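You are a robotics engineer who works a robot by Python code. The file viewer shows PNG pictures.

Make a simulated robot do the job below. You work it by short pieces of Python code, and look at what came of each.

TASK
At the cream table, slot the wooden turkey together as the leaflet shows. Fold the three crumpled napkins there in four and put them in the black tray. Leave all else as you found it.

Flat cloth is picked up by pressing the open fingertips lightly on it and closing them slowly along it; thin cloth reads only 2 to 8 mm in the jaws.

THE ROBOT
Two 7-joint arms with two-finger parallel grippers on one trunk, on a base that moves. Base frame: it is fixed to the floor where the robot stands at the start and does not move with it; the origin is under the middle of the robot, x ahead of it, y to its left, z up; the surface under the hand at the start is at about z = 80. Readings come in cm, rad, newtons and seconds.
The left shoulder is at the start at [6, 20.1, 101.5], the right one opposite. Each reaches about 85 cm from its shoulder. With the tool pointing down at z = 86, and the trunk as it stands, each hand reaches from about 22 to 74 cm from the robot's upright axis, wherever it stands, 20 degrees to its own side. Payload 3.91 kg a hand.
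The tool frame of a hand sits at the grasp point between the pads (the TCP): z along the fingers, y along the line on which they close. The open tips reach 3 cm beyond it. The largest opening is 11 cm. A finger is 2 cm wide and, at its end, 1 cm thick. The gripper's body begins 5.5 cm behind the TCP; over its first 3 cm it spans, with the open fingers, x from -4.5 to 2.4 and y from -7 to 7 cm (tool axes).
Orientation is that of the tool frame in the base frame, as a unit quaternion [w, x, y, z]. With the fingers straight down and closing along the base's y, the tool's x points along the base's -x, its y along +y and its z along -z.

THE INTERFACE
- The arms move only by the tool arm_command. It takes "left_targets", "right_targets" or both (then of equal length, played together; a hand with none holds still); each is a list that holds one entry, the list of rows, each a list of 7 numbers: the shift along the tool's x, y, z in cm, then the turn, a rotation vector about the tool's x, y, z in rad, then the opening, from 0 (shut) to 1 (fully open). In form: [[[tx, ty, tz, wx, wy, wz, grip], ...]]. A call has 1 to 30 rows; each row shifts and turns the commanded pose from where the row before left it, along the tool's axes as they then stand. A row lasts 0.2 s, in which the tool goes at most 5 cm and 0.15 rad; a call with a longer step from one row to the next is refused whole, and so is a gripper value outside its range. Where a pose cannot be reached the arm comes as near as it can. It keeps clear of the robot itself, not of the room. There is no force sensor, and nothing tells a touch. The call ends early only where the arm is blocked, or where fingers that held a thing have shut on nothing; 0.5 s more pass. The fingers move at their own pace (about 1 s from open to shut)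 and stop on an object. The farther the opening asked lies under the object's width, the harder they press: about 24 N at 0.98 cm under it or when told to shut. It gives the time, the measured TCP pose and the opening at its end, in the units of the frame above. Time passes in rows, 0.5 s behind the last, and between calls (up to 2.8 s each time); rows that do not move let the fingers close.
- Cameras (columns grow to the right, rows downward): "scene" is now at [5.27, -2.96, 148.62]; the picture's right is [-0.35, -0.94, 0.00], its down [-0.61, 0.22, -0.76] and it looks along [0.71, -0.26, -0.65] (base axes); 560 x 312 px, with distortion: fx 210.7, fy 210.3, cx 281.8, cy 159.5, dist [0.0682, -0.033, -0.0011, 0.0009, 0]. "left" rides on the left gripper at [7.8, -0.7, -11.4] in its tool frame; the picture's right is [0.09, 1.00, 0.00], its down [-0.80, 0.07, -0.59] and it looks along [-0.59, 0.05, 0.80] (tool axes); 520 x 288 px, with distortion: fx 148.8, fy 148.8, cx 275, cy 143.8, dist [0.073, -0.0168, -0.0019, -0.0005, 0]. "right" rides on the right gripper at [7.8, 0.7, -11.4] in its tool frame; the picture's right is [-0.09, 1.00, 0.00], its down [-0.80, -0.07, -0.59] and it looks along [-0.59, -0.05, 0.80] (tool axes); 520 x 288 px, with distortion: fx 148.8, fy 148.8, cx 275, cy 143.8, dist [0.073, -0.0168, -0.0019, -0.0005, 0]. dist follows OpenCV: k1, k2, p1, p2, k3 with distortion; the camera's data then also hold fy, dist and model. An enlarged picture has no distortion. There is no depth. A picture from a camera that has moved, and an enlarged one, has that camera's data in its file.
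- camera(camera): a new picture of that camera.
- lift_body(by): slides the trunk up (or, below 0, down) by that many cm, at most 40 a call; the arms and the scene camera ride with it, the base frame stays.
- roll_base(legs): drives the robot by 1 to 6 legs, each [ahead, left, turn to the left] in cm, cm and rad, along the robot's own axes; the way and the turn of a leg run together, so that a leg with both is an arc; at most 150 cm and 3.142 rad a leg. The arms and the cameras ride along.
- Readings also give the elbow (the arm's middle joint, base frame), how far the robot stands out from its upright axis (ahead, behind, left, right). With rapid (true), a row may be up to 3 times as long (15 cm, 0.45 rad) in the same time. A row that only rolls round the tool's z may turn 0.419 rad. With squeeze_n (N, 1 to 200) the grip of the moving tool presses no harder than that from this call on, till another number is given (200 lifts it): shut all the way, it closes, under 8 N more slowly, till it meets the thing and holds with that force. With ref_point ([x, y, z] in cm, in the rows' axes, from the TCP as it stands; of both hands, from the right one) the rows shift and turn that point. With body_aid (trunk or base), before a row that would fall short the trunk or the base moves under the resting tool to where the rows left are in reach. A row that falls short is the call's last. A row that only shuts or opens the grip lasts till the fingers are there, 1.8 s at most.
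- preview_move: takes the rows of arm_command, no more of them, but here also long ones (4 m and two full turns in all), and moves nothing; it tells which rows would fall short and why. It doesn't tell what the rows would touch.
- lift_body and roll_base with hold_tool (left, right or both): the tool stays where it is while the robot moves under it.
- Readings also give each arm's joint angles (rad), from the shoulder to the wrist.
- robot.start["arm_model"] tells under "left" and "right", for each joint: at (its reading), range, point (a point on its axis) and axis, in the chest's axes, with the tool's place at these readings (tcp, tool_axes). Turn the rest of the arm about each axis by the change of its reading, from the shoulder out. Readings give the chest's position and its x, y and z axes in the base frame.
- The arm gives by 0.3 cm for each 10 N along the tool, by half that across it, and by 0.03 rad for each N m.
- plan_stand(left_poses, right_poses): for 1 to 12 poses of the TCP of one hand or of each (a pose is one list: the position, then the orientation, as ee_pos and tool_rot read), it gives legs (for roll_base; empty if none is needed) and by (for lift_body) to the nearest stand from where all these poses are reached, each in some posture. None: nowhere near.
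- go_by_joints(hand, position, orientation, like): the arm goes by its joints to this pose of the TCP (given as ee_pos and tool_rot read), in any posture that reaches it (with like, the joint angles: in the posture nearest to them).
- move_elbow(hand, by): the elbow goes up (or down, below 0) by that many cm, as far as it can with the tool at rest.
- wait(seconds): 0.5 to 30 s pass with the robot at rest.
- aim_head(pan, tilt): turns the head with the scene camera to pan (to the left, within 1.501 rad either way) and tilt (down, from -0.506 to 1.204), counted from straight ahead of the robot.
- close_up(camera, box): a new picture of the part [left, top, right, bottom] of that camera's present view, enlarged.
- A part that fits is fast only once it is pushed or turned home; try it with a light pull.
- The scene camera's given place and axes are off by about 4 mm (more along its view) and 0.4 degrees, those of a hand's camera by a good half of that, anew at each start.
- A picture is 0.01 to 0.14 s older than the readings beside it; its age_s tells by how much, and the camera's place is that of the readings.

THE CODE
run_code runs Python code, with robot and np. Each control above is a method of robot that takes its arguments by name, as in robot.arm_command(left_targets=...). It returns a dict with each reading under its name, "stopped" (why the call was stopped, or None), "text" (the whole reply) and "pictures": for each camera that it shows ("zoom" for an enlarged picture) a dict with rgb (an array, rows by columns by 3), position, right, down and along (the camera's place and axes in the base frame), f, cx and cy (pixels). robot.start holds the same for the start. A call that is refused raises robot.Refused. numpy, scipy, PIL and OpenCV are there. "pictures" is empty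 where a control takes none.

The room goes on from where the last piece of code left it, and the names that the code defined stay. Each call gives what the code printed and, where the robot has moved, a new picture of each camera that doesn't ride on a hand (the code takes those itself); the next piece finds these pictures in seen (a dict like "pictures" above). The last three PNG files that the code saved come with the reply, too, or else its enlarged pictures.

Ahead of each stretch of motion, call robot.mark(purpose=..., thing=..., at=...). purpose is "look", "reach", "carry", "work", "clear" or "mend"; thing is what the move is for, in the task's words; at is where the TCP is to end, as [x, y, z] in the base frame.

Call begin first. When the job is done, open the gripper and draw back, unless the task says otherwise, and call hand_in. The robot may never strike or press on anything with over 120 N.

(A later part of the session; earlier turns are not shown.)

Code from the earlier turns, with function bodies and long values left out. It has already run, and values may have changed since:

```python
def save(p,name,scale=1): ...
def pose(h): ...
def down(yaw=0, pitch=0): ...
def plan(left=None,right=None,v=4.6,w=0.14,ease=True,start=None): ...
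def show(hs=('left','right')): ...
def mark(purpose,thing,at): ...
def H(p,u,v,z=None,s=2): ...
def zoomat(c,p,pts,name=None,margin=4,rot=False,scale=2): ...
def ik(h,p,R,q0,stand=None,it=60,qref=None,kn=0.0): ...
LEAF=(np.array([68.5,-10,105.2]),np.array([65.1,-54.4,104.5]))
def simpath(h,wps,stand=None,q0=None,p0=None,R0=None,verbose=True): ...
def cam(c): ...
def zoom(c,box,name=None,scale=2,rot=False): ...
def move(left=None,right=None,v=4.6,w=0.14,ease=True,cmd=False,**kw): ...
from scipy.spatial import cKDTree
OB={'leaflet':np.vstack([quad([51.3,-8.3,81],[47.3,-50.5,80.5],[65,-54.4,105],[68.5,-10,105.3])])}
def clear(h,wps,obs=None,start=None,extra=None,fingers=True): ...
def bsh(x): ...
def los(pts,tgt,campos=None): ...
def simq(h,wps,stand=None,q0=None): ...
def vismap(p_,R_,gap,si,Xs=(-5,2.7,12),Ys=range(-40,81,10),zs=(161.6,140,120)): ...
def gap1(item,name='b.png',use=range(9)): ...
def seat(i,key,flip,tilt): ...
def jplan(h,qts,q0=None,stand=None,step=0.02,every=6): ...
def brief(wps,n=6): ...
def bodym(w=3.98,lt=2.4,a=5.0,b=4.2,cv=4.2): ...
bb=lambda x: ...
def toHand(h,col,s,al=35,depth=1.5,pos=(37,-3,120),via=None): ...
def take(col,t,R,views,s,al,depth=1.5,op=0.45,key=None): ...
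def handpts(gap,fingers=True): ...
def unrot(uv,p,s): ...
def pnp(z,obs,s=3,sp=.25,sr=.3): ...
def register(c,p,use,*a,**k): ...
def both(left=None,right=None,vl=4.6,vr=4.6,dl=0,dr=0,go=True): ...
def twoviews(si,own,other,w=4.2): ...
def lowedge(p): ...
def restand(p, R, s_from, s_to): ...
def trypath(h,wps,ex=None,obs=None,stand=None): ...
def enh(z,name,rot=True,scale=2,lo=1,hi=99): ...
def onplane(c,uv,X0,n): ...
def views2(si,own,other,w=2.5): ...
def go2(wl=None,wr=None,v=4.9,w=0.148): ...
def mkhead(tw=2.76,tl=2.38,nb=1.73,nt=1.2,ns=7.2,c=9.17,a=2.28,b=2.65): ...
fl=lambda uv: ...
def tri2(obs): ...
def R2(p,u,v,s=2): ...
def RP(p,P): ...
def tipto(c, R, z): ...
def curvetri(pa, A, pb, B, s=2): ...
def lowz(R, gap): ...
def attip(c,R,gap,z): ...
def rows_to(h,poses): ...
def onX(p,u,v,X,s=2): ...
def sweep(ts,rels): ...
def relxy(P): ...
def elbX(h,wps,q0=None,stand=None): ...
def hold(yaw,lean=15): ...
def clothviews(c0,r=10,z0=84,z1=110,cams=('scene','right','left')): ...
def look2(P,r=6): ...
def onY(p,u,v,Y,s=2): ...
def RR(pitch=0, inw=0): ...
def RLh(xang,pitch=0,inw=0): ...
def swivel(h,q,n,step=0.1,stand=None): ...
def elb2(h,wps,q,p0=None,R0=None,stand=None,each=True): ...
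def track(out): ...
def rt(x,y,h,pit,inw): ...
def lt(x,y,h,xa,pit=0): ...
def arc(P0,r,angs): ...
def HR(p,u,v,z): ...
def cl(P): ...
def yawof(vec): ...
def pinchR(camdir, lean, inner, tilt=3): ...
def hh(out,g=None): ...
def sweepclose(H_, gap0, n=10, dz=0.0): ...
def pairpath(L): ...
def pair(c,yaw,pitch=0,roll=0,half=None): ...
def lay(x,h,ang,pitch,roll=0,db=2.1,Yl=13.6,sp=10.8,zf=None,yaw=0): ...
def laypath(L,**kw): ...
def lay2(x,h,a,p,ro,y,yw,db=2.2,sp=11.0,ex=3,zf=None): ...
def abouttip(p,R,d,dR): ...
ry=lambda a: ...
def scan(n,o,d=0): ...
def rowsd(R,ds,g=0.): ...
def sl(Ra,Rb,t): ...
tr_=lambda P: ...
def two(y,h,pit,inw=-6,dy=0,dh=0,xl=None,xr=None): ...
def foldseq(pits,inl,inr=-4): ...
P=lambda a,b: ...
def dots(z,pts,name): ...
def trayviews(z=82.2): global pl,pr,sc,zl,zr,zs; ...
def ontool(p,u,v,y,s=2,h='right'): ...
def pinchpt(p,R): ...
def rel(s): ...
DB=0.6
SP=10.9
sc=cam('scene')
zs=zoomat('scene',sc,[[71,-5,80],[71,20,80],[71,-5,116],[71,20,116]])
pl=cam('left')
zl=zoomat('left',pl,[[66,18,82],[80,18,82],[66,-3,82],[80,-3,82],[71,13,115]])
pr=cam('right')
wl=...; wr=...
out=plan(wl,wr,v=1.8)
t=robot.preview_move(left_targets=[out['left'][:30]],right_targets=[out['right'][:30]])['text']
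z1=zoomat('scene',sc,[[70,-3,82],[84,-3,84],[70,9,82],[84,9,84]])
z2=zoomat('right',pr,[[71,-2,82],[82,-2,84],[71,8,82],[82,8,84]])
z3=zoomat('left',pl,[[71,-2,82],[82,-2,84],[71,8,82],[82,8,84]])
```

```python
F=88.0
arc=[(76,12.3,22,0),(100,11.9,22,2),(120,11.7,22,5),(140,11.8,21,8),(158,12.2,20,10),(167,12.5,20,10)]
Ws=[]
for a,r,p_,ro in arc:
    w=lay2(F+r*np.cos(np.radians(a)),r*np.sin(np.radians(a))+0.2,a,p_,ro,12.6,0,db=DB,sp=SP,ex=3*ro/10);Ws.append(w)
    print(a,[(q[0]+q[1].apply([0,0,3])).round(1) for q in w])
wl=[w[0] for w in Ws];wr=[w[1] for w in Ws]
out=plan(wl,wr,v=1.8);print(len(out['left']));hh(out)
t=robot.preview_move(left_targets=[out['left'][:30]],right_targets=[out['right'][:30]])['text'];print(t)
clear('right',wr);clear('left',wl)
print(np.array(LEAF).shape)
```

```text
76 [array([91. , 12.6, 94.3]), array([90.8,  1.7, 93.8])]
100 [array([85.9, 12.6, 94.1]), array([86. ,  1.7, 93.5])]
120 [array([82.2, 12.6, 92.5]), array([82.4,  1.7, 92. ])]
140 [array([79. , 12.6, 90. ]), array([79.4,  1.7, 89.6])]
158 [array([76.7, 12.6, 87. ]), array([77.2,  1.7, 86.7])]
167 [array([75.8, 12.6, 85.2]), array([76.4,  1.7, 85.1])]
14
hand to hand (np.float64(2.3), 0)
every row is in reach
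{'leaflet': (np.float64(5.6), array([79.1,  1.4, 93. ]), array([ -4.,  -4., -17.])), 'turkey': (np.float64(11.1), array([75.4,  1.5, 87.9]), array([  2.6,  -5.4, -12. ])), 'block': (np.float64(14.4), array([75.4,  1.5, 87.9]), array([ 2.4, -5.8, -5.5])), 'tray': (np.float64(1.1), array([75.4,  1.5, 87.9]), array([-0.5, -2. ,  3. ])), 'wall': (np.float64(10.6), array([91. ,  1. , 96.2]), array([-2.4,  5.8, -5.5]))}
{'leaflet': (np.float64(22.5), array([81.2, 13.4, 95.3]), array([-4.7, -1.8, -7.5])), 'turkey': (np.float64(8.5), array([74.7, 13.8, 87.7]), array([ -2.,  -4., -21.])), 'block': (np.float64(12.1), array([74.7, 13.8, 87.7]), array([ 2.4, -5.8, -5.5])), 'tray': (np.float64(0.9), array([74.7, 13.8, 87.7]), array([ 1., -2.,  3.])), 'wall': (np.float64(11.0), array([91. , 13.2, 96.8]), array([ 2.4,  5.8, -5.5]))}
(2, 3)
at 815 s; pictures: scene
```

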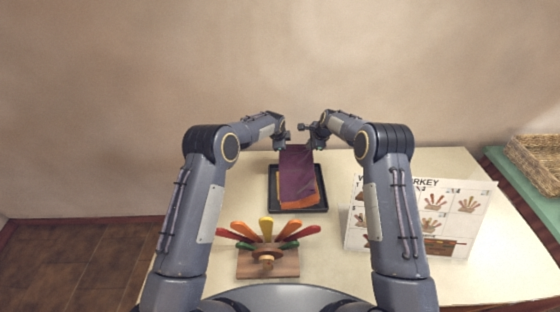

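```python
qr=simpath('right',wr);ql=simpath('left',wl)
T=cKDTree(OB['turkey'])
for h,q in(('left',ql),('right',qr)):
    _,_,_,pts=ik(h,*( (wl if h=='left' else wr)[-1][:2]),q)
    seg=np.linspace(pts[3],pts[5],30);print(h,'forearm axis to turkey',T.query(seg)[0].min().round(1))
```

```text
right [89.7  1.  96.4] err 0.00 q [-0.19  1.1  -0.25  1.06  0.2   0.64  1.39] elb [ 56.  -7. 131.] wr [ 82.  -4. 115.] leaf 16.3 margin 0.96
right [84.9  1.1 96.2] err 0.00 q [-0.25  0.99 -0.29  1.32  0.19  0.5   1.41] elb [ 53.  -6. 134.] wr [ 77.  -3. 115.] leaf 14.1 margin 1.07
right [81.3  1.2 94.8] err 0.00 q [-0.32  0.95 -0.34  1.5   0.17  0.37  1.45] elb [ 52.  -5. 136.] wr [ 74.  -2. 113.] leaf 11.8 margin 1.11
right [78.3  1.4 92.4] err 0.00 q [-0.39  0.97 -0.4   1.6   0.17  0.28  1.5 ] elb [ 52.  -3. 136.] wr [ 71.  -1. 111.] leaf 10.7 margin 1.05
right [76.2  1.5 89.6] err 0.00 q [-0.41  1.02 -0.42  1.67  0.17  0.2   1.53] elb [ 53.  -2. 135.] wr [ 69.   0. 109.] leaf 10.4 margin 0.99
right [75.4  1.5 87.9] err 0.00 q [-0.4   1.05 -0.4   1.69  0.17  0.15  1.52] elb [ 53.  -2. 134.] wr [ 68.   0. 107.] leaf 10.2 margin 0.96
left [89.7 13.1 97. ] err 0.00 q [-0.32  1.16 -0.1   1.04 -0.34  0.59 -1.1 ] elb [ 57.  29. 131.] wr [ 81.  17. 115.] leaf 30.1 margin 0.90
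left [84.7 13.3 96.8] err 0.00 q [-0.35  1.04 -0.11  1.32 -0.35  0.43 -1.05] elb [ 55.  30. 134.] wr [ 76.  18. 115.] leaf 28.2 margin 0.96
left [80.9 13.5 95.1] err 0.00 q [-0.32  0.99 -0.09  1.5  -0.35  0.26 -1.06] elb [ 54.  32. 135.] wr [ 73.  19. 113.] leaf 27.5 margin 1.07
left [77.8 13.6 92.6] err 0.00 q [-0.25  0.99 -0.03  1.63 -0.35  0.13 -1.09] elb [ 55.  33. 134.] wr [ 70.  21. 110.] leaf 27.7 margin 1.03
left [75.6 13.8 89.5] err 0.00 q [-0.19  1.03  0.    1.69 -0.36  0.03 -1.12] elb [ 56.  34. 133.] wr [ 68.  22. 107.] leaf 28.6 margin 0.96
left [74.7 13.8 87.7] err 0.00 q [-0.2   1.07 -0.02  1.71 -0.36 -0.03 -1.12] elb [ 57.  34. 132.] wr [ 67.  22. 105.] leaf 29.1 margin 0.94
left forearm axis to turkey 12.6
right forearm axis to turkey 18.0
at 815 s; pictures: none, as the robot has not moved
```

```python
mark('work','purple napkin',wr[-1][0])
move(wl,wr,v=1.8)
show()
trayviews(83.0)
enh(zs,'a.png',rot=False,hi=85)
pr=cam('right');zr=zoomat('right',pr,[[69,-3,81],[91,-3,81],[69,14,81],[91,14,81]]);enh(zr,'b.png',rot=False)
pl=cam('left');zl=zoomat('left',pl,[[69,4,81],[91,4,81],[69,18,81],[91,18,81]]);enh(zl,'c.png',rot=False)
```

```text
left p [74.68 13.79 87.67] z [ 0.36 -0.39 -0.85] y [0.92 0.01 0.39] gap 0.35 q [-0.222, 1.063, -0.038, 1.723, -0.379, -0.042, -1.077] elb [ 56.64  33.44 132.2 ]
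right p [75.3   1.48 87.87] z [ 0.35  0.07 -0.94] y [0.94 0.   0.35] gap 0.28 q [-0.391, 1.031, -0.403, 1.709, 0.195, 0.138, 1.491] elb [ 53.18  -1.82 134.6 ]
at 818 s; pictures: scene, a.png, b.png, c.png
```

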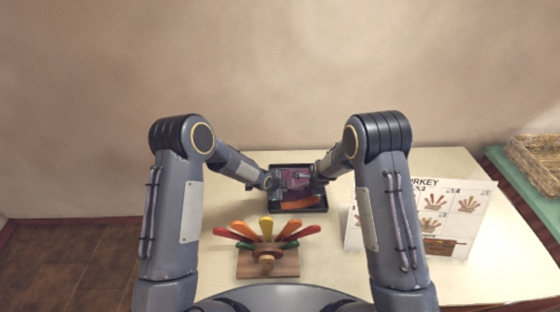

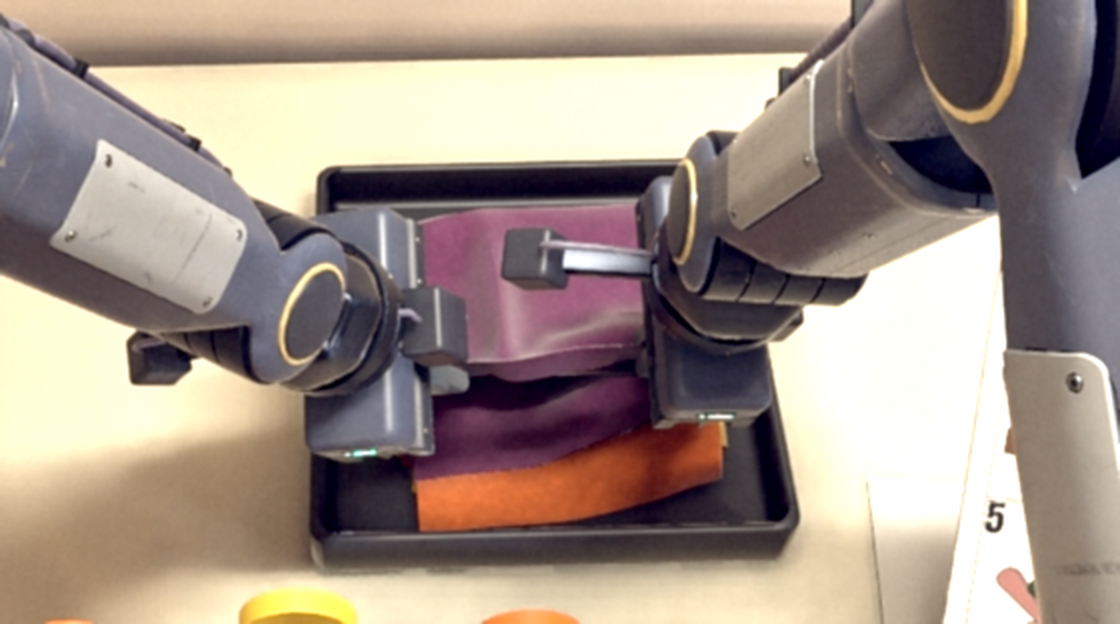

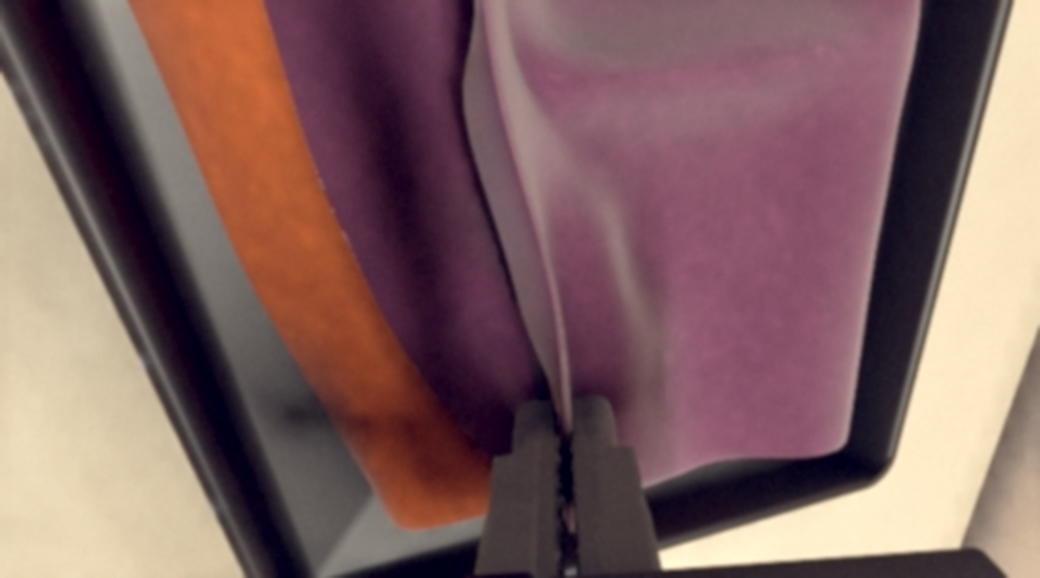

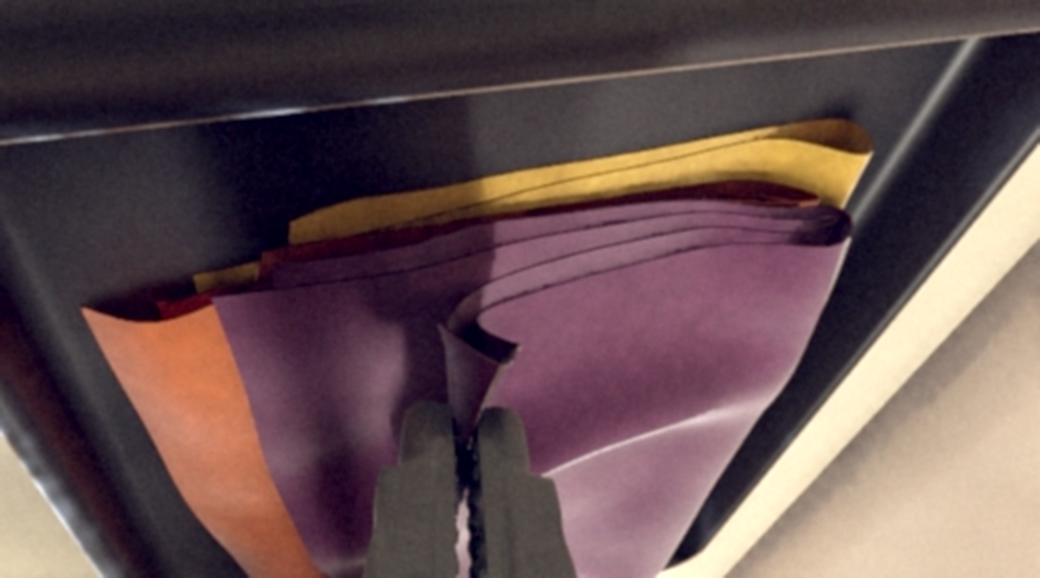

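```python
print('inner end',tri2([R2(zs,414,478),R2(zl,215,296)]),H(zl,215,296,81.3))
print('outer end',H(zl,272,265,81.2))
print('fold L',H(zl,851,222,82.6),H(zl,851,222,83.2),'fold R',H(zr,846,446,84),H(zr,846,446,83.3))
for z_ in(83,84,85): print(z_,'scene fold',H(zs,424,221,z_),H(zs,490,209,z_),H(zs,630,204,z_),'| R cam',H(zr,846,446,z_),H(zr,920,10,z_))
print('orange L',H(zl,82,309,80.8),'yellow fold',H(zl,872,152,81.5))
```

```text
inner end (array([71.34, 14.78, 81.51]), [0.01, 0.01]) [71.36 14.59 81.3 ]
outer end [72.65 15.05 81.2 ]
fold L [87.46 14.59 82.6 ] [86.58 15.15 83.2 ] fold R [87.69 -2.   84.  ] [88.45 -2.47 83.3 ]
83 scene fold [87.35 13.73 83.  ] [88.11  9.83 83.  ] [88.22  1.58 83.  ] | R cam [88.77 -2.68 83.  ] [88.26 10.58 83.  ]
84 scene fold [86.56 13.76 84.  ] [87.32  9.91 84.  ] [87.42  1.77 84.  ] | R cam [87.69 -2.   84.  ] [87.21 10.42 84.  ]
85 scene fold [85.77 13.79 85.  ] [86.52  9.99 85.  ] [86.62  1.95 85.  ] | R cam [86.61 -1.32 85.  ] [86.16 10.26 85.  ]
orange L [68.71 14.41 80.8 ] yellow fold [88.15 15.71 81.5 ]
at 818 s; pictures: none, as the robot has not moved
```

```python
a_,b_=lay2(74.9,1.5,180,18,10,12.7,0,db=DB,sp=SP)
sl_=(a_[0],a_[1],0);sr_=(b_[0]+[0,0,0.85],b_[1],0)
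print([(q[0]+q[1].apply([0,0,3])).round(1) for q in(sl_,sr_)])
def rel2(s,k):
    a=[(s[0]+[dx,0,0],s[1],g/11) for dx,g in((-.4,.9),(-.9,1.7),(-1.3,2.4))]
    b=[(*abouttip(s[0],s[1],[dx,0,dz],ry(an*k)),2.4/11) for dx,dz,an in((-2.1,.1,1),(-3.0,.7,3),(-3.4,3,6),(-2.5,9,9))]
    return a,b
al,bl=rel2(sl_,1);ar,br=rel2(sr_,0.5)
print(bl[-1][1].apply([0,0,1]),sl_[1].apply([0,0,1]))
clear('left',[sl_]+al+bl);clear('right',[sr_]+ar+br)
_=simpath('right',[sr_]+ar+br);_=simpath('left',[sl_]+al+bl)
hh(plan([sl_]+al+bl,[sr_]+ar+br,v=1))
```

```text
[array([74.9, 12.7, 83.7]), array([75.5,  1.8, 84.6])]
[ 0.19 -0.39 -0.9 ] [ 0.33 -0.39 -0.86]
{'leaflet': (np.float64(22.2), array([70.8, 13.9, 89.3]), array([-4.7, -1.8, -7.5])), 'turkey': (np.float64(6.4), array([71.3, 13.9, 86.8]), array([ -2.,  -4., -19.])), 'block': (np.float64(9.1), array([71.3, 13.9, 86.8]), array([ 2.4, -5.8, -5.5])), 'tray': (np.float64(0.1), array([74.3, 13.8, 86.9]), array([ 1., -2.,  3.])), 'wall': (np.float64(27.1), array([74.3, 13.8, 86.9]), array([ 2.4,  5.8, -5.5]))}
{'leaflet': (np.float64(5.9), array([71.4,  1.6, 91.2]), array([ -4.7,  -1.8, -12. ])), 'turkey': (np.float64(8.2), array([71.6,  1.6, 88.5]), array([ 2.4, -5.8, -8.5])), 'block': (np.float64(12.5), array([72. ,  1.6, 87.8]), array([ 2.4, -5.8, -5.5])), 'tray': (np.float64(0.6), array([74.6,  1.6, 87.4]), array([-0.5, -2. ,  3. ])), 'wall': (np.float64(26.8), array([74.6,  1.6, 87.4]), array([-2.4,  5.8, -5.5]))}
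right [74.6  1.6 87.4] err 0.00 q [-0.4   1.05 -0.41  1.69  0.2   0.18  1.5 ] elb [ 53.  -2. 134.] wr [ 68.   0. 107.] leaf 10.3 margin 0.96
right [74.2  1.6 87.4] err 0.00 q [-0.4   1.05 -0.41  1.71  0.2   0.17  1.5 ] elb [ 53.  -2. 134.] wr [ 68.   0. 107.] leaf 10.3 margin 0.94
right [73.7  1.6 87.4] err 0.00 q [-0.41  1.04 -0.41  1.73  0.2   0.15  1.5 ] elb [ 53.  -2. 135.] wr [ 67.   0. 107.] leaf 10.3 margin 0.93
right [73.3  1.6 87.4] err 0.00 q [-0.41  1.04 -0.41  1.74  0.2   0.14  1.5 ] elb [ 53.  -2. 135.] wr [ 67.   0. 107.] leaf 10.4 margin 0.91
right [72.5  1.6 87.5] err 0.00 q [-0.41  1.03 -0.41  1.77  0.2   0.14  1.5 ] elb [ 53.  -2. 135.] wr [ 66.   0. 107.] leaf 10.5 margin 0.88
right [71.6  1.6 88.1] err 0.00 q [-0.43  1.   -0.42  1.79  0.2   0.16  1.51] elb [ 52.  -2. 136.] wr [ 66.   0. 108.] leaf 10.6 margin 0.86
right [71.3  1.6 90.4] err 0.00 q [-0.47  0.95 -0.45  1.8   0.2   0.24  1.52] elb [ 51.  -2. 137.] wr [ 66.   0. 110.] leaf 10.6 margin 0.85
right [72.3  1.6 96.5] err 0.00 q [-0.56  0.84 -0.53  1.75  0.18  0.45  1.55] elb [ 48.  -2. 140.] wr [ 67.   0. 116.] leaf 10.7 margin 0.87
left [73.9 13.9 86.3] err 0.00 q [-0.18  1.09 -0.01  1.71 -0.39 -0.02 -1.09] elb [ 57.  34. 131.] wr [ 67.  22. 104.] leaf 29.7 margin 0.95
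left [73.5 13.9 86.3] err 0.00 q [-0.18  1.09 -0.02  1.72 -0.39 -0.03 -1.08] elb [ 57.  34. 131.] wr [ 67.  22. 104.] leaf 29.7 margin 0.93
left [73.  13.9 86.3] err 0.00 q [-0.19  1.09 -0.03  1.74 -0.38 -0.05 -1.08] elb [ 57.  33. 131.] wr [ 66.  22. 104.] leaf 29.6 margin 0.91
left [72.6 13.9 86.3] err 0.00 q [-0.2   1.08 -0.03  1.76 -0.38 -0.06 -1.08] elb [ 57.  33. 132.] wr [ 66.  22. 104.] leaf 29.6 margin 0.90
left [71.9 13.9 86.4] err 0.00 q [-0.2   1.07 -0.03  1.77 -0.38 -0.05 -1.07] elb [ 57.  33. 132.] wr [ 65.  22. 104.] leaf 29.5 margin 0.88
left [71.  13.9 87. ] err 0.00 q [-0.19  1.05 -0.01  1.79 -0.37 -0.01 -1.07] elb [ 56.  34. 132.] wr [ 65.  22. 105.] leaf 29.2 margin 0.86
left [70.8 13.9 89.4] err 0.00 q [-0.17  0.99  0.05  1.79 -0.37  0.11 -1.06] elb [ 56.  36. 134.] wr [ 66.  22. 108.] leaf 28.3 margin 0.87
left [71.8 13.9 95.4] err 0.00 q [-0.13  0.87  0.15  1.73 -0.34  0.35 -1.07] elb [ 53.  38. 136.] wr [ 68.  22. 114.] leaf 26.0 margin 0.89
hand to hand (np.float64(2.7), 0)
at 818 s; pictures: none, as the robot has not moved
```

```python
mark('work','purple napkin',sr_[0])
move([sl_],[sr_],v=0.6)
mark('clear','purple napkin',br[-1][0])
move(al,ar,v=.3,ease=False)
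move(bl,br,v=1.3)
show()
sc=cam('scene');zs=zoomat('scene',sc,[[66,-6,80],[95,21,80],[66,21,80],[95,-6,90]]);enh(zs,'a.png',rot=False,hi=85)
pr=cam('right');zr=zoomat('right',pr,[[67,-3,81],[91,-3,81],[67,16,81],[91,16,81]]);enh(zr,'b.png',rot=False)
pl=cam('left');zl=zoomat('left',pl,[[67,0,81],[91,0,81],[67,18,81],[91,18,81]]);enh(zl,'c.png',rot=False)
```

```text
left p [71.8  13.92 95.37] z [ 0.2 -0.4 -0.9] y [0.98 0.02 0.21] gap 2.45 q [-0.145, 0.859, 0.148, 1.749, -0.333, 0.333, -1.059] elb [ 53.31  38.13 136.6 ]
right p [72.24  1.55 96.51] z [ 0.24  0.07 -0.97] y [0.97 0.   0.24] gap 2.42 q [-0.562, 0.826, -0.534, 1.766, 0.183, 0.443, 1.532] elb [ 47.33  -1.52 140.6 ]
at 824 s; pictures: scene, a.png, b.png, c.png
```

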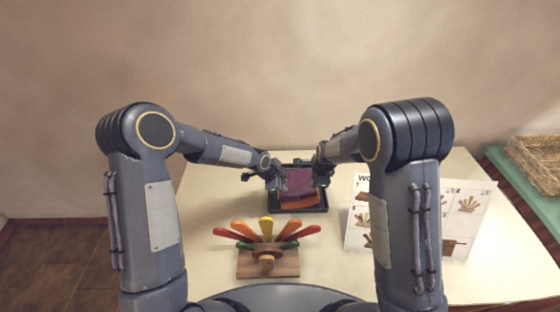

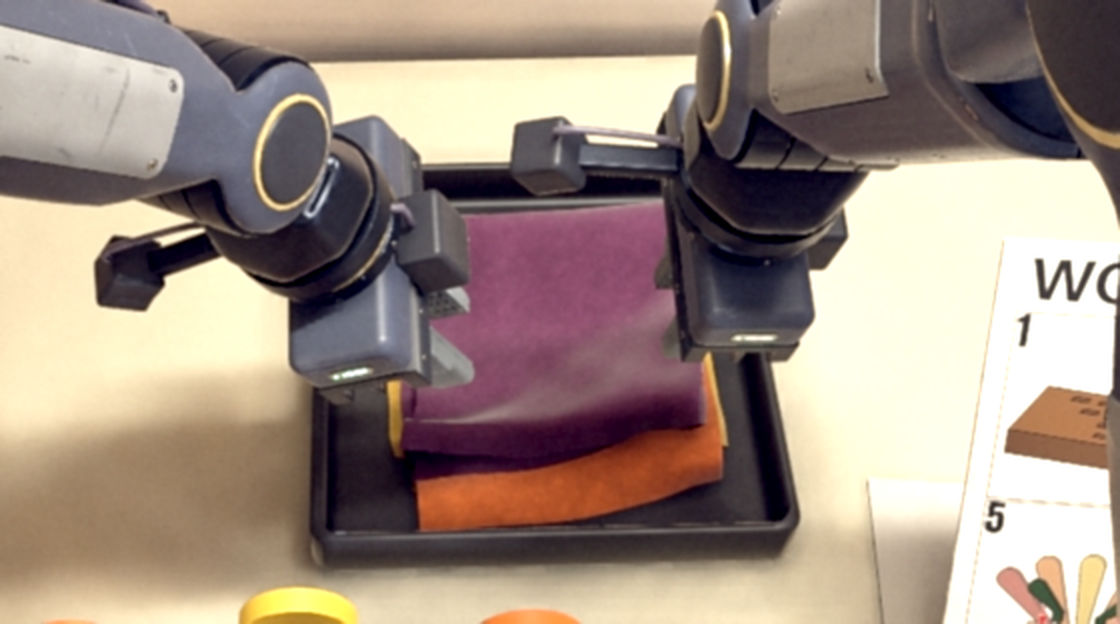

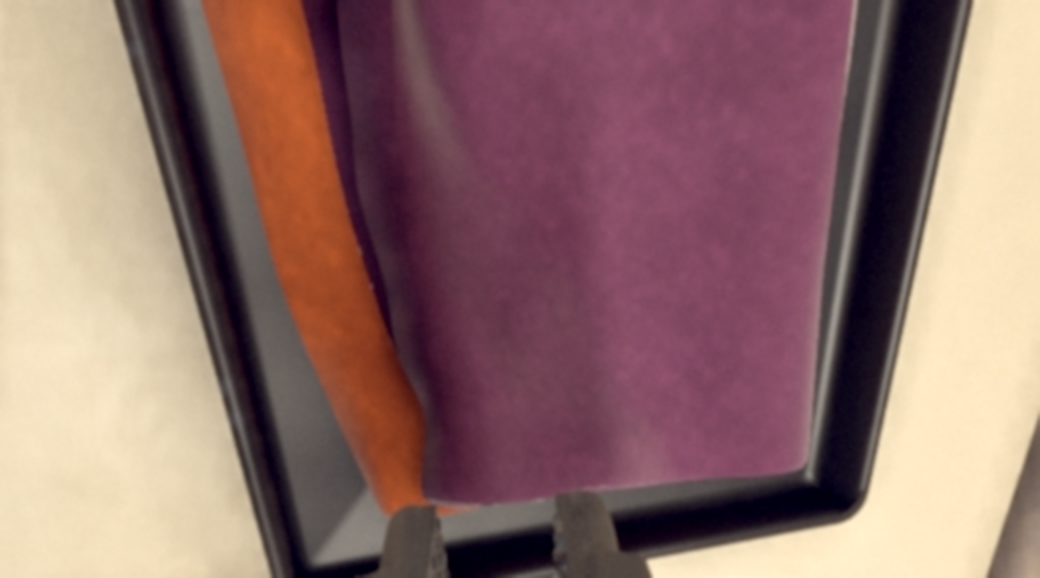

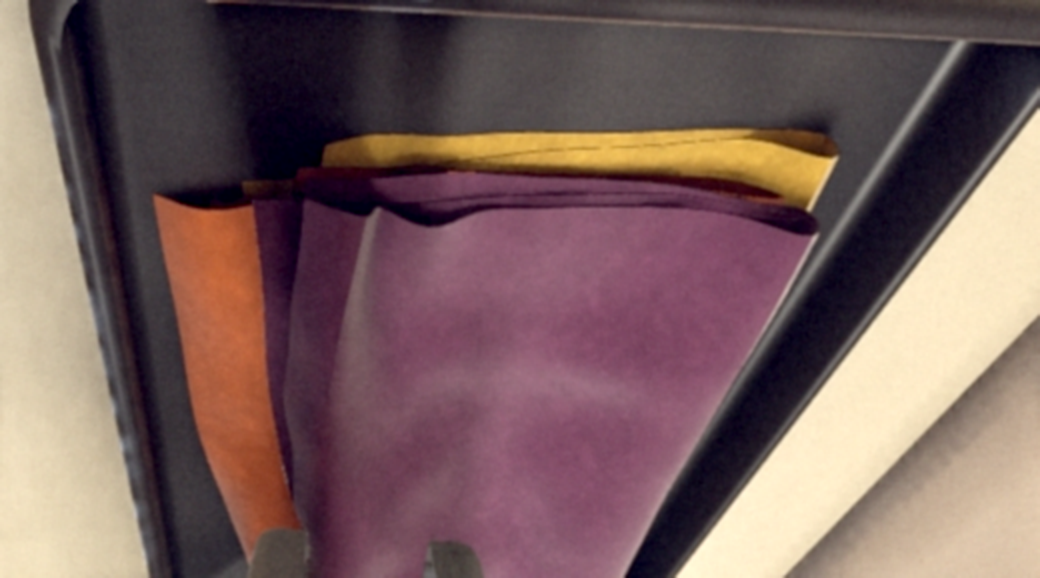

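```python
z1=zoomat('scene',sc,[[70,-2,82],[80,-2,84],[70,16,82],[80,16,84]]);enh(z1,'a.png',rot=False,hi=70)
z2=zoomat('right',pr,[[71,-2,82],[78,-2,84],[71,8,82],[78,8,84]]);enh(z2,'b.png',rot=False,hi=95)
z3=zoomat('left',pl,[[70,12,81],[79,12,82],[70,16,81],[79,16,82]]);enh(z3,'c.png',rot=False,hi=95)
print('top corner',tri2([R2(zs,402,449),R2(zl,303,198)]),'ridge',tri2([R2(zs,405,420),R2(zl,378,208)]))
print('right end',tri2([R2(zs,704,426),R2(zr,424,497)]))
```

```text
top corner (array([72.26, 15.4 , 82.9 ]), [0.01, 0.01]) ridge (array([74.17, 15.16, 82.78]), [0.08, 0.08])
right end (array([72.47, -0.43, 84.01]), [0.03, 0.03])
at 824 s; pictures: a.png, b.png, c.png
```

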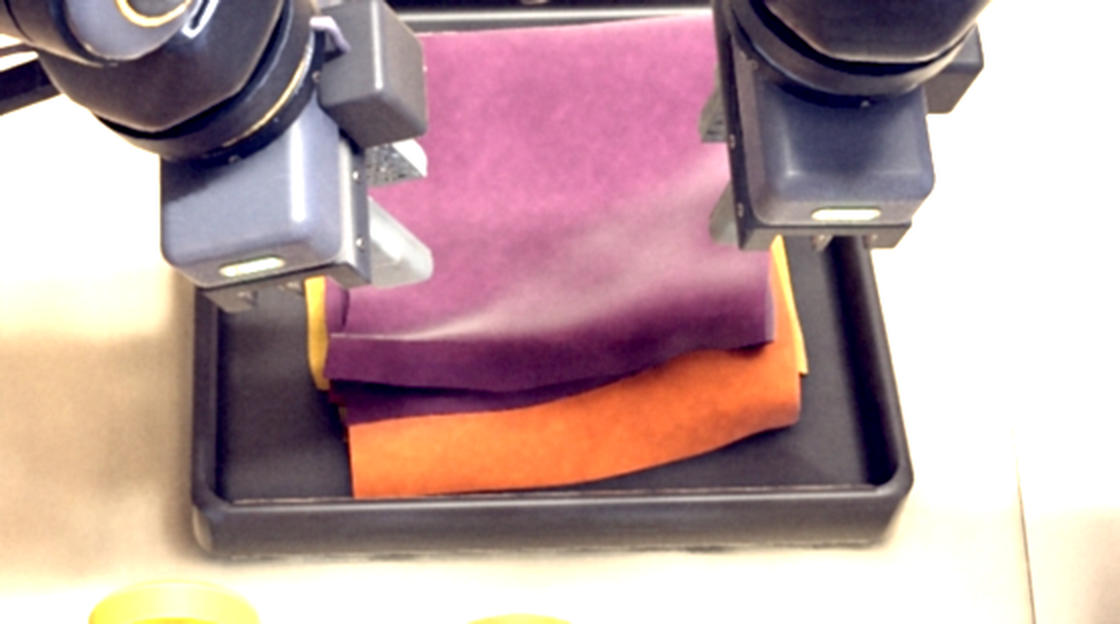

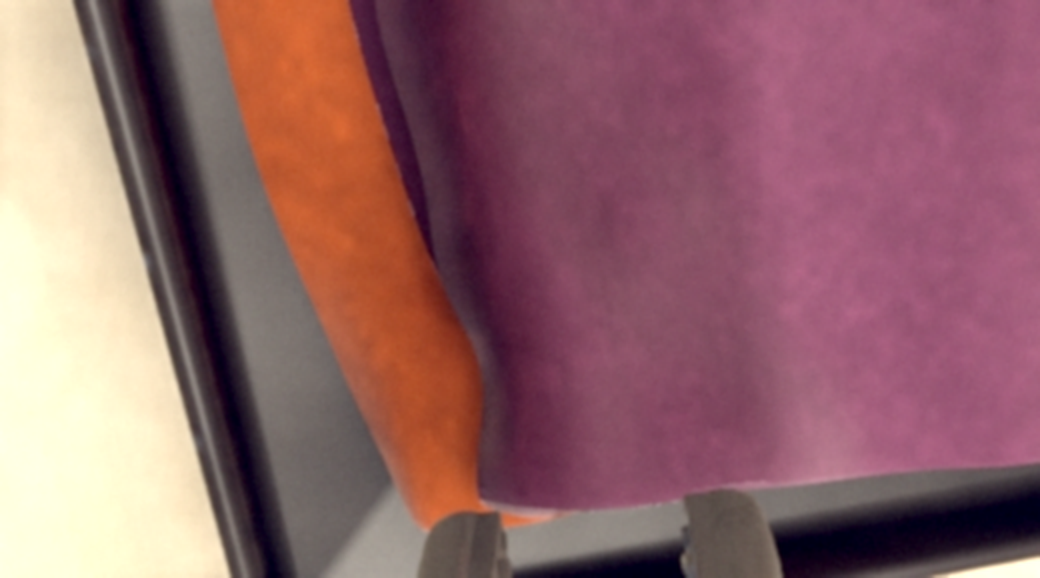

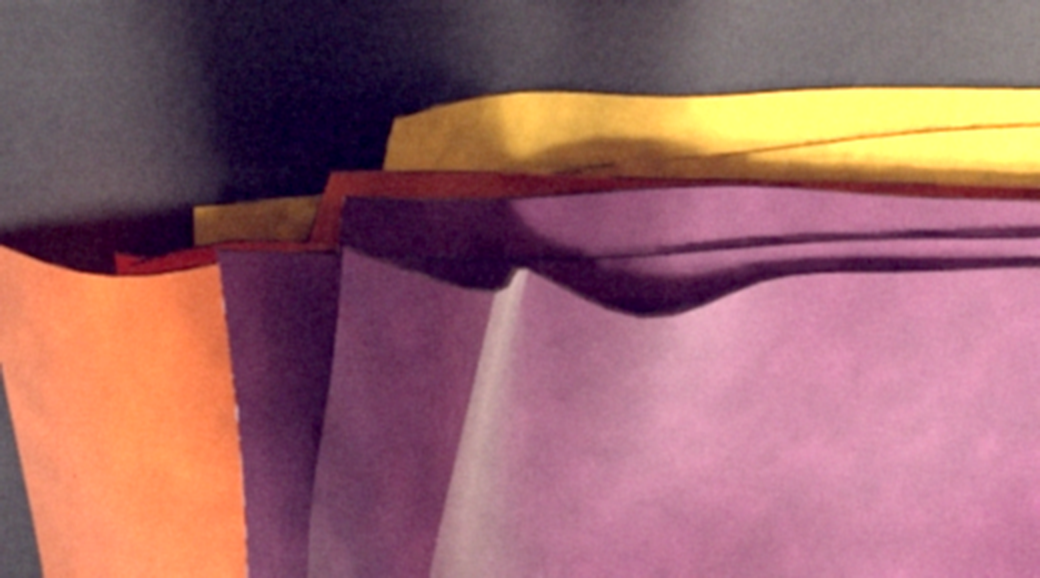

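```python
pL,RL_=pose('left');pR,RR_=pose('right')
RLe=down(-60,10);RRe=down(-110,10)
print('rot',np.degrees((RLe*RL_.inv()).magnitude()),np.degrees((RRe*RR_.inv()).magnitude()))
RLe=sl(RL_,down(-90,0),.6);RRe=sl(RR_,down(-90,0),.6)
wl=[(pL+[-1,4,12],sl(RL_,RLe,.5),.6),(np.array([63,34,121.]),RLe,1)]
wr=[(pR+[-1,0,13],sl(RR_,RRe,.5),.6),(np.array([63,-6,122.]),RRe,1)]
out=plan(wl,wr,v=4);print(len(out['left']));hh(out)
t=robot.preview_move(left_targets=[out['left'][:30]],right_targets=[out['right'][:30]])['text'];print(t)
clear('right',wr);clear('left',wl)
_=simpath('right',wr);_=simpath('left',wl)
```

```text
rot 35.1604280245707 29.29804574796809
11
hand to hand (np.float64(3.3), 0)
every row is in reach
{'leaflet': (np.float64(6.3), array([72.2,  1.6, 97.5]), array([-4.7, -1.8, -8.6])), 'turkey': (np.float64(11.7), array([72.2,  1.6, 97.5]), array([ 2.4, -5.8, -5.5])), 'block': (np.float64(18.3), array([72.2,  1.6, 97.5]), array([ 1. , -2.4,  3. ])), 'tray': (np.float64(10.6), array([72.2,  1.6, 97.5]), array([-1. , -2.4,  3. ])), 'wall': (np.float64(28.6), array([72.2,  1.6, 97.5]), array([-2.4,  5.8, -5.5]))}
{'leaflet': (np.float64(22.7), array([71.7, 14.2, 96.3]), array([-4.7, -1.8, -7.5])), 'turkey': (np.float64(9.1), array([71.7, 14.2, 96.3]), array([ 1.2, -5.8, -8.5])), 'block': (np.float64(15.9), array([71.7, 14.2, 96.3]), array([ 1. , -2.4,  3. ])), 'tray': (np.float64(9.4), array([71.7, 14.2, 96.3]), array([ 1. , -2.4,  3. ])), 'wall': (np.float64(28.7), array([71.7, 14.2, 96.3]), array([ 2.4,  5.8, -5.5]))}
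right [ 71.2   1.6 109.5] err 0.00 q [-0.76  0.64 -0.68  1.62  0.09  0.89  1.65] elb [ 41.  -2. 145.] wr [ 68.   1. 130.] leaf 11.2 margin 0.92
right [ 63.  -6. 122.] err 0.00 q [-0.96  0.25 -0.83  1.63 -0.15  1.3   1.69] elb [ 31. -11. 148.] wr [ 61.  -7. 142.] leaf 12.2 margin 0.71
left [ 70.8  17.9 107.4] err 0.00 q [-0.19  0.59  0.17  1.68 -0.3   0.78 -1.05] elb [ 46.  40. 142.] wr [ 68.  24. 127.] leaf 25.8 margin 0.91
left [ 63.  34. 121.] err 0.00 q [-0.02  0.11  0.15  1.7  -0.23  1.29 -1.32] elb [ 32.  46. 146.] wr [ 61.  37. 141.] leaf 31.5 margin 0.72
at 824 s; pictures: scene
```

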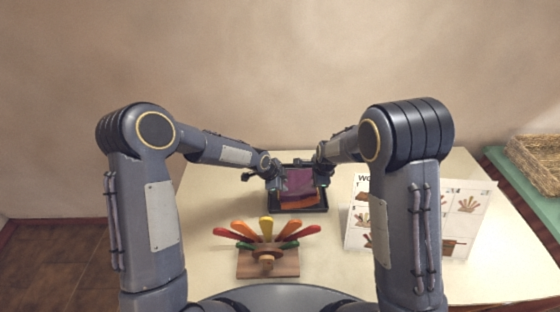

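```python
mark('clear','purple napkin',wr[-1][0])
move(wl,wr,v=4)
show()
sc=cam('scene');zs=zoomat('scene',sc,[[66,-6,80],[95,21,80],[66,21,80],[95,-6,85]]);enh(zs,'a.png',rot=False,hi=85)
zt=zoomat('scene',sc,[[43,-2,80],[43,40,80],[56,-2,103],[56,40,103]]);save(zt,'b.png',2)
zf=zoomat('scene',sc,[[57,-56,80],[57,-8,80],[68,-56,106],[68,-8,106]]);save(zf,'c.png',2)
```

```text
left p [ 63.11  34.   121.05] z [ 0.08 -0.16 -0.98] y [ 1.   -0.01  0.08] gap 10.74 q [-0.065, 0.103, 0.117, 1.703, -0.223, 1.29, -1.323] elb [ 31.8   46.26 146.2 ]
right p [ 62.97  -6.18 121.91] z [ 0.1   0.03 -0.99] y [1.   0.01 0.1 ] gap 10.74 q [-0.911, 0.215, -0.77, 1.637, -0.182, 1.302, 1.702] elb [ 30.28 -11.34 147.5 ]
at 827 s; pictures: scene, a.png, b.png, c.png
```

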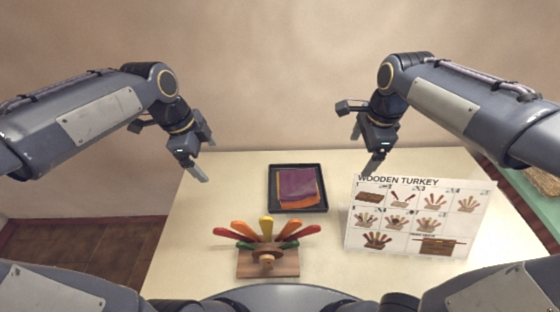

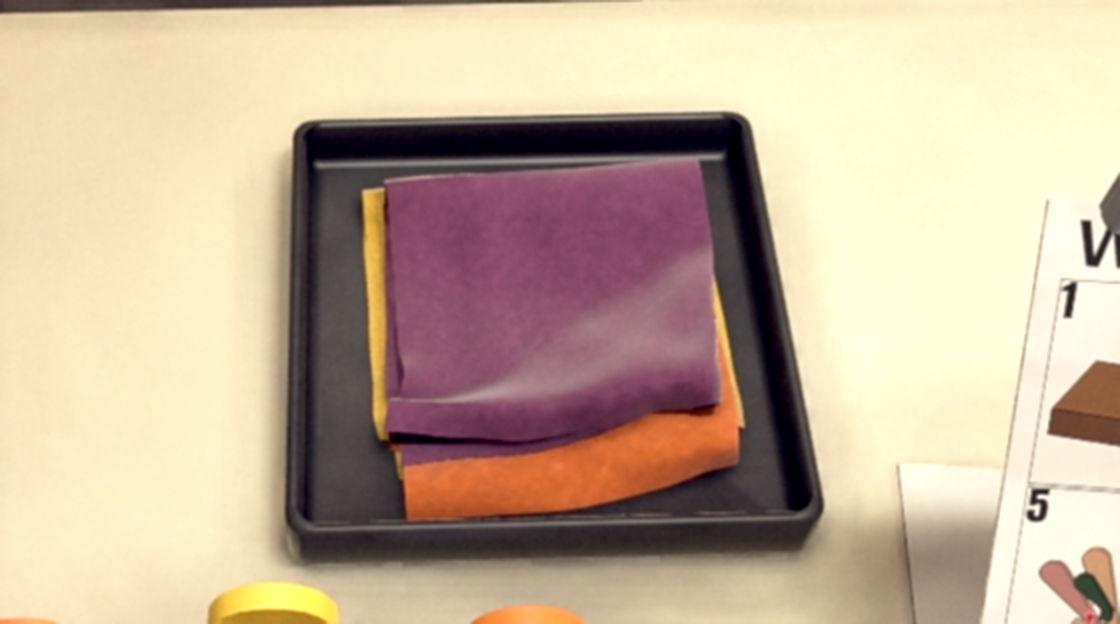

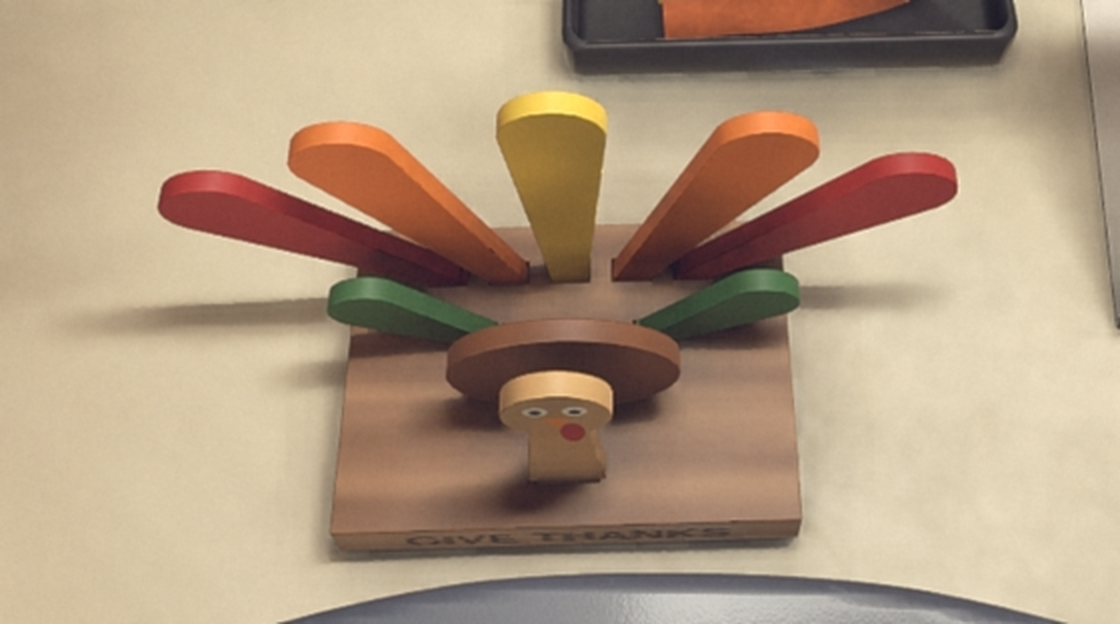

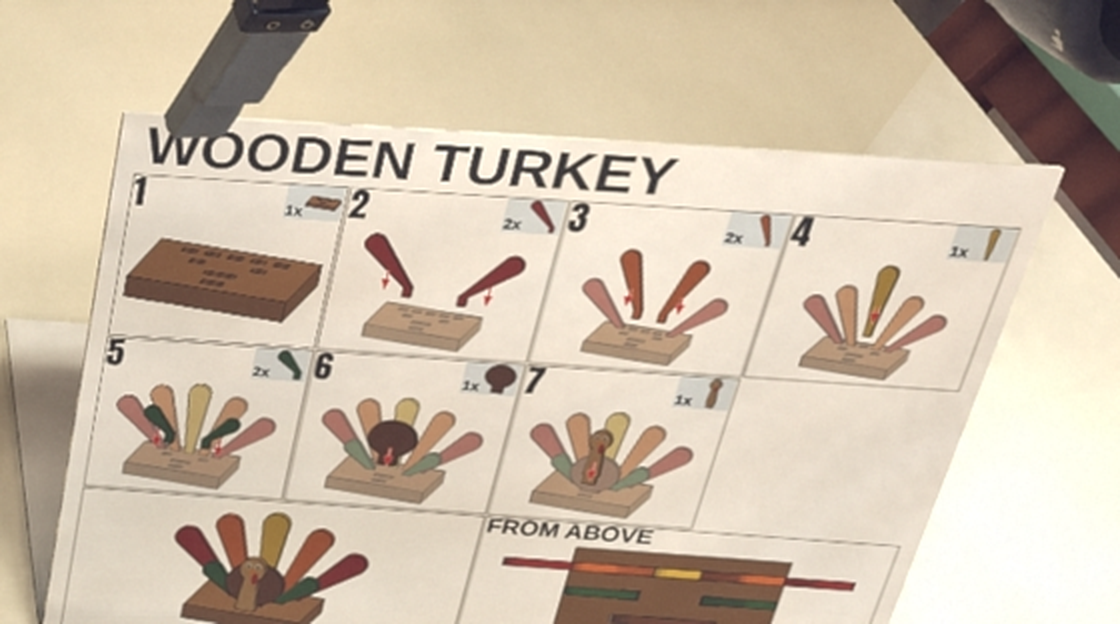

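```python
zz=zoom('scene',[130,135,560,312]);save(zz,'a.png',2)
pr=cam('right');zr=zoomat('right',pr,[[66,-6,80],[93,-6,83],[66,21,80],[93,21,83]]);enh(zr,'b.png',rot=False)
pl=cam('left');save(pl,'c.png',2)
print('leaflet top corners',onX(zf,122,113,LEAF[0][0]),onX(zf,1062,165,LEAF[1][0]),LEAF)
print('tray rim corners',[H(zs,*uv,83).round(1) for uv in[(292,122),(748,113),(820,528),(286,536)]])
```

```text
leaflet top corners [ 68.5   -9.72 104.62] [ 65.1  -55.04 103.02] (array([ 68.5, -10. , 105.2]), array([ 65.1, -54.4, 104.5]))
tray rim corners [array([91.7, 20.1, 83. ]), array([91.5, -4.9, 83. ]), array([66.5, -4.4, 83. ]), array([66.9, 20.1, 83. ])]
at 827 s; pictures: a.png, b.png, c.png
```

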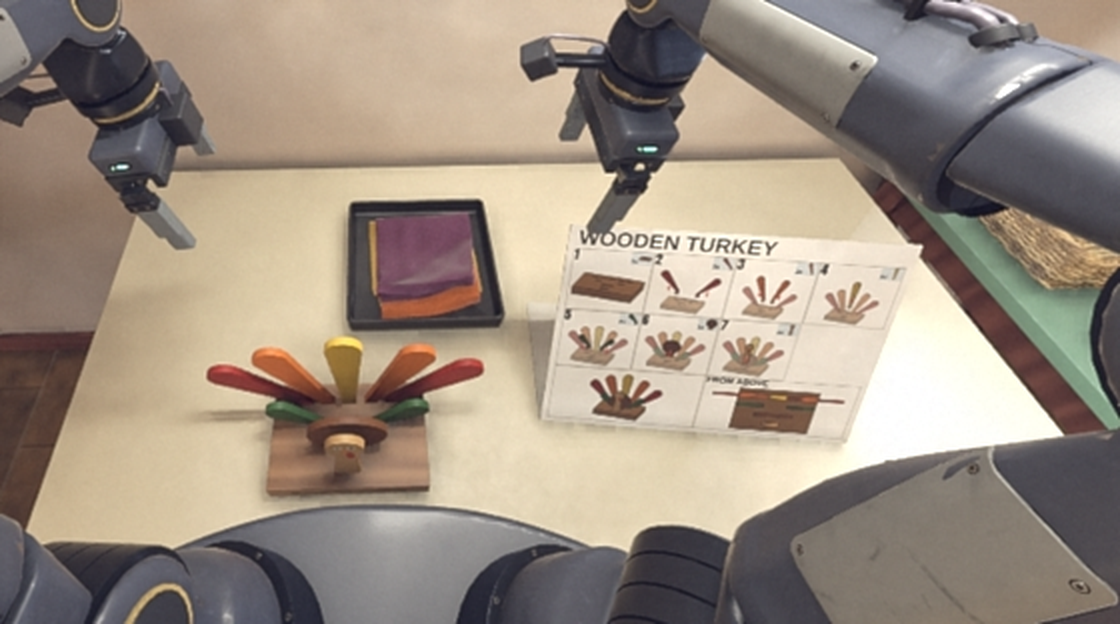

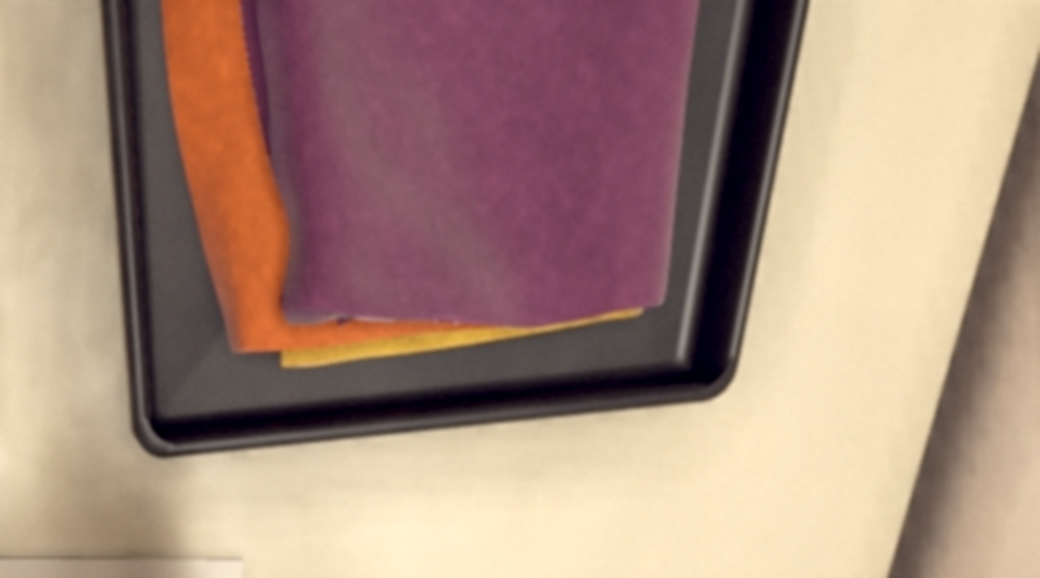

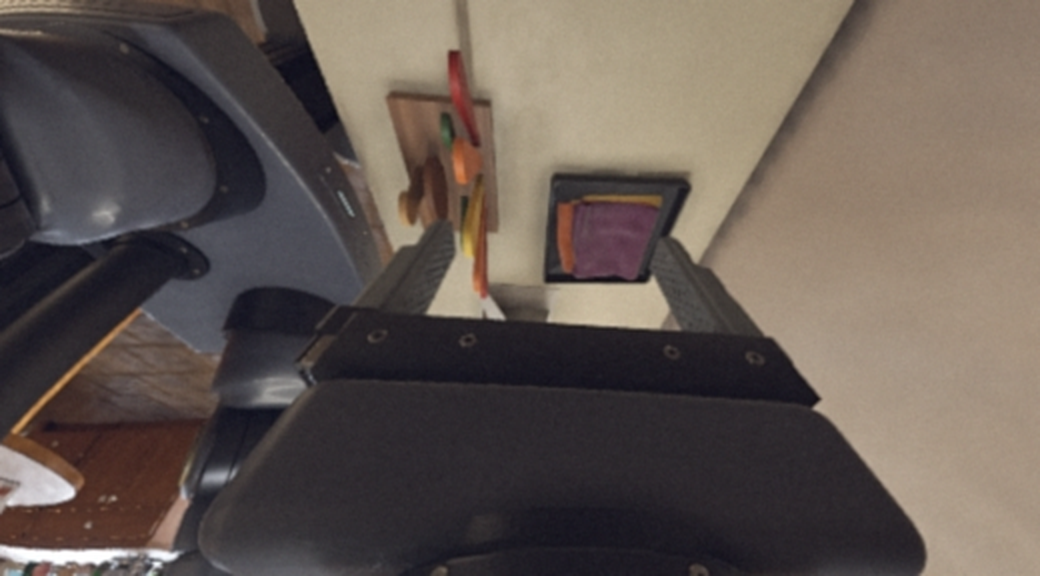

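Request:
hand_in()

```text
Handed in.
```

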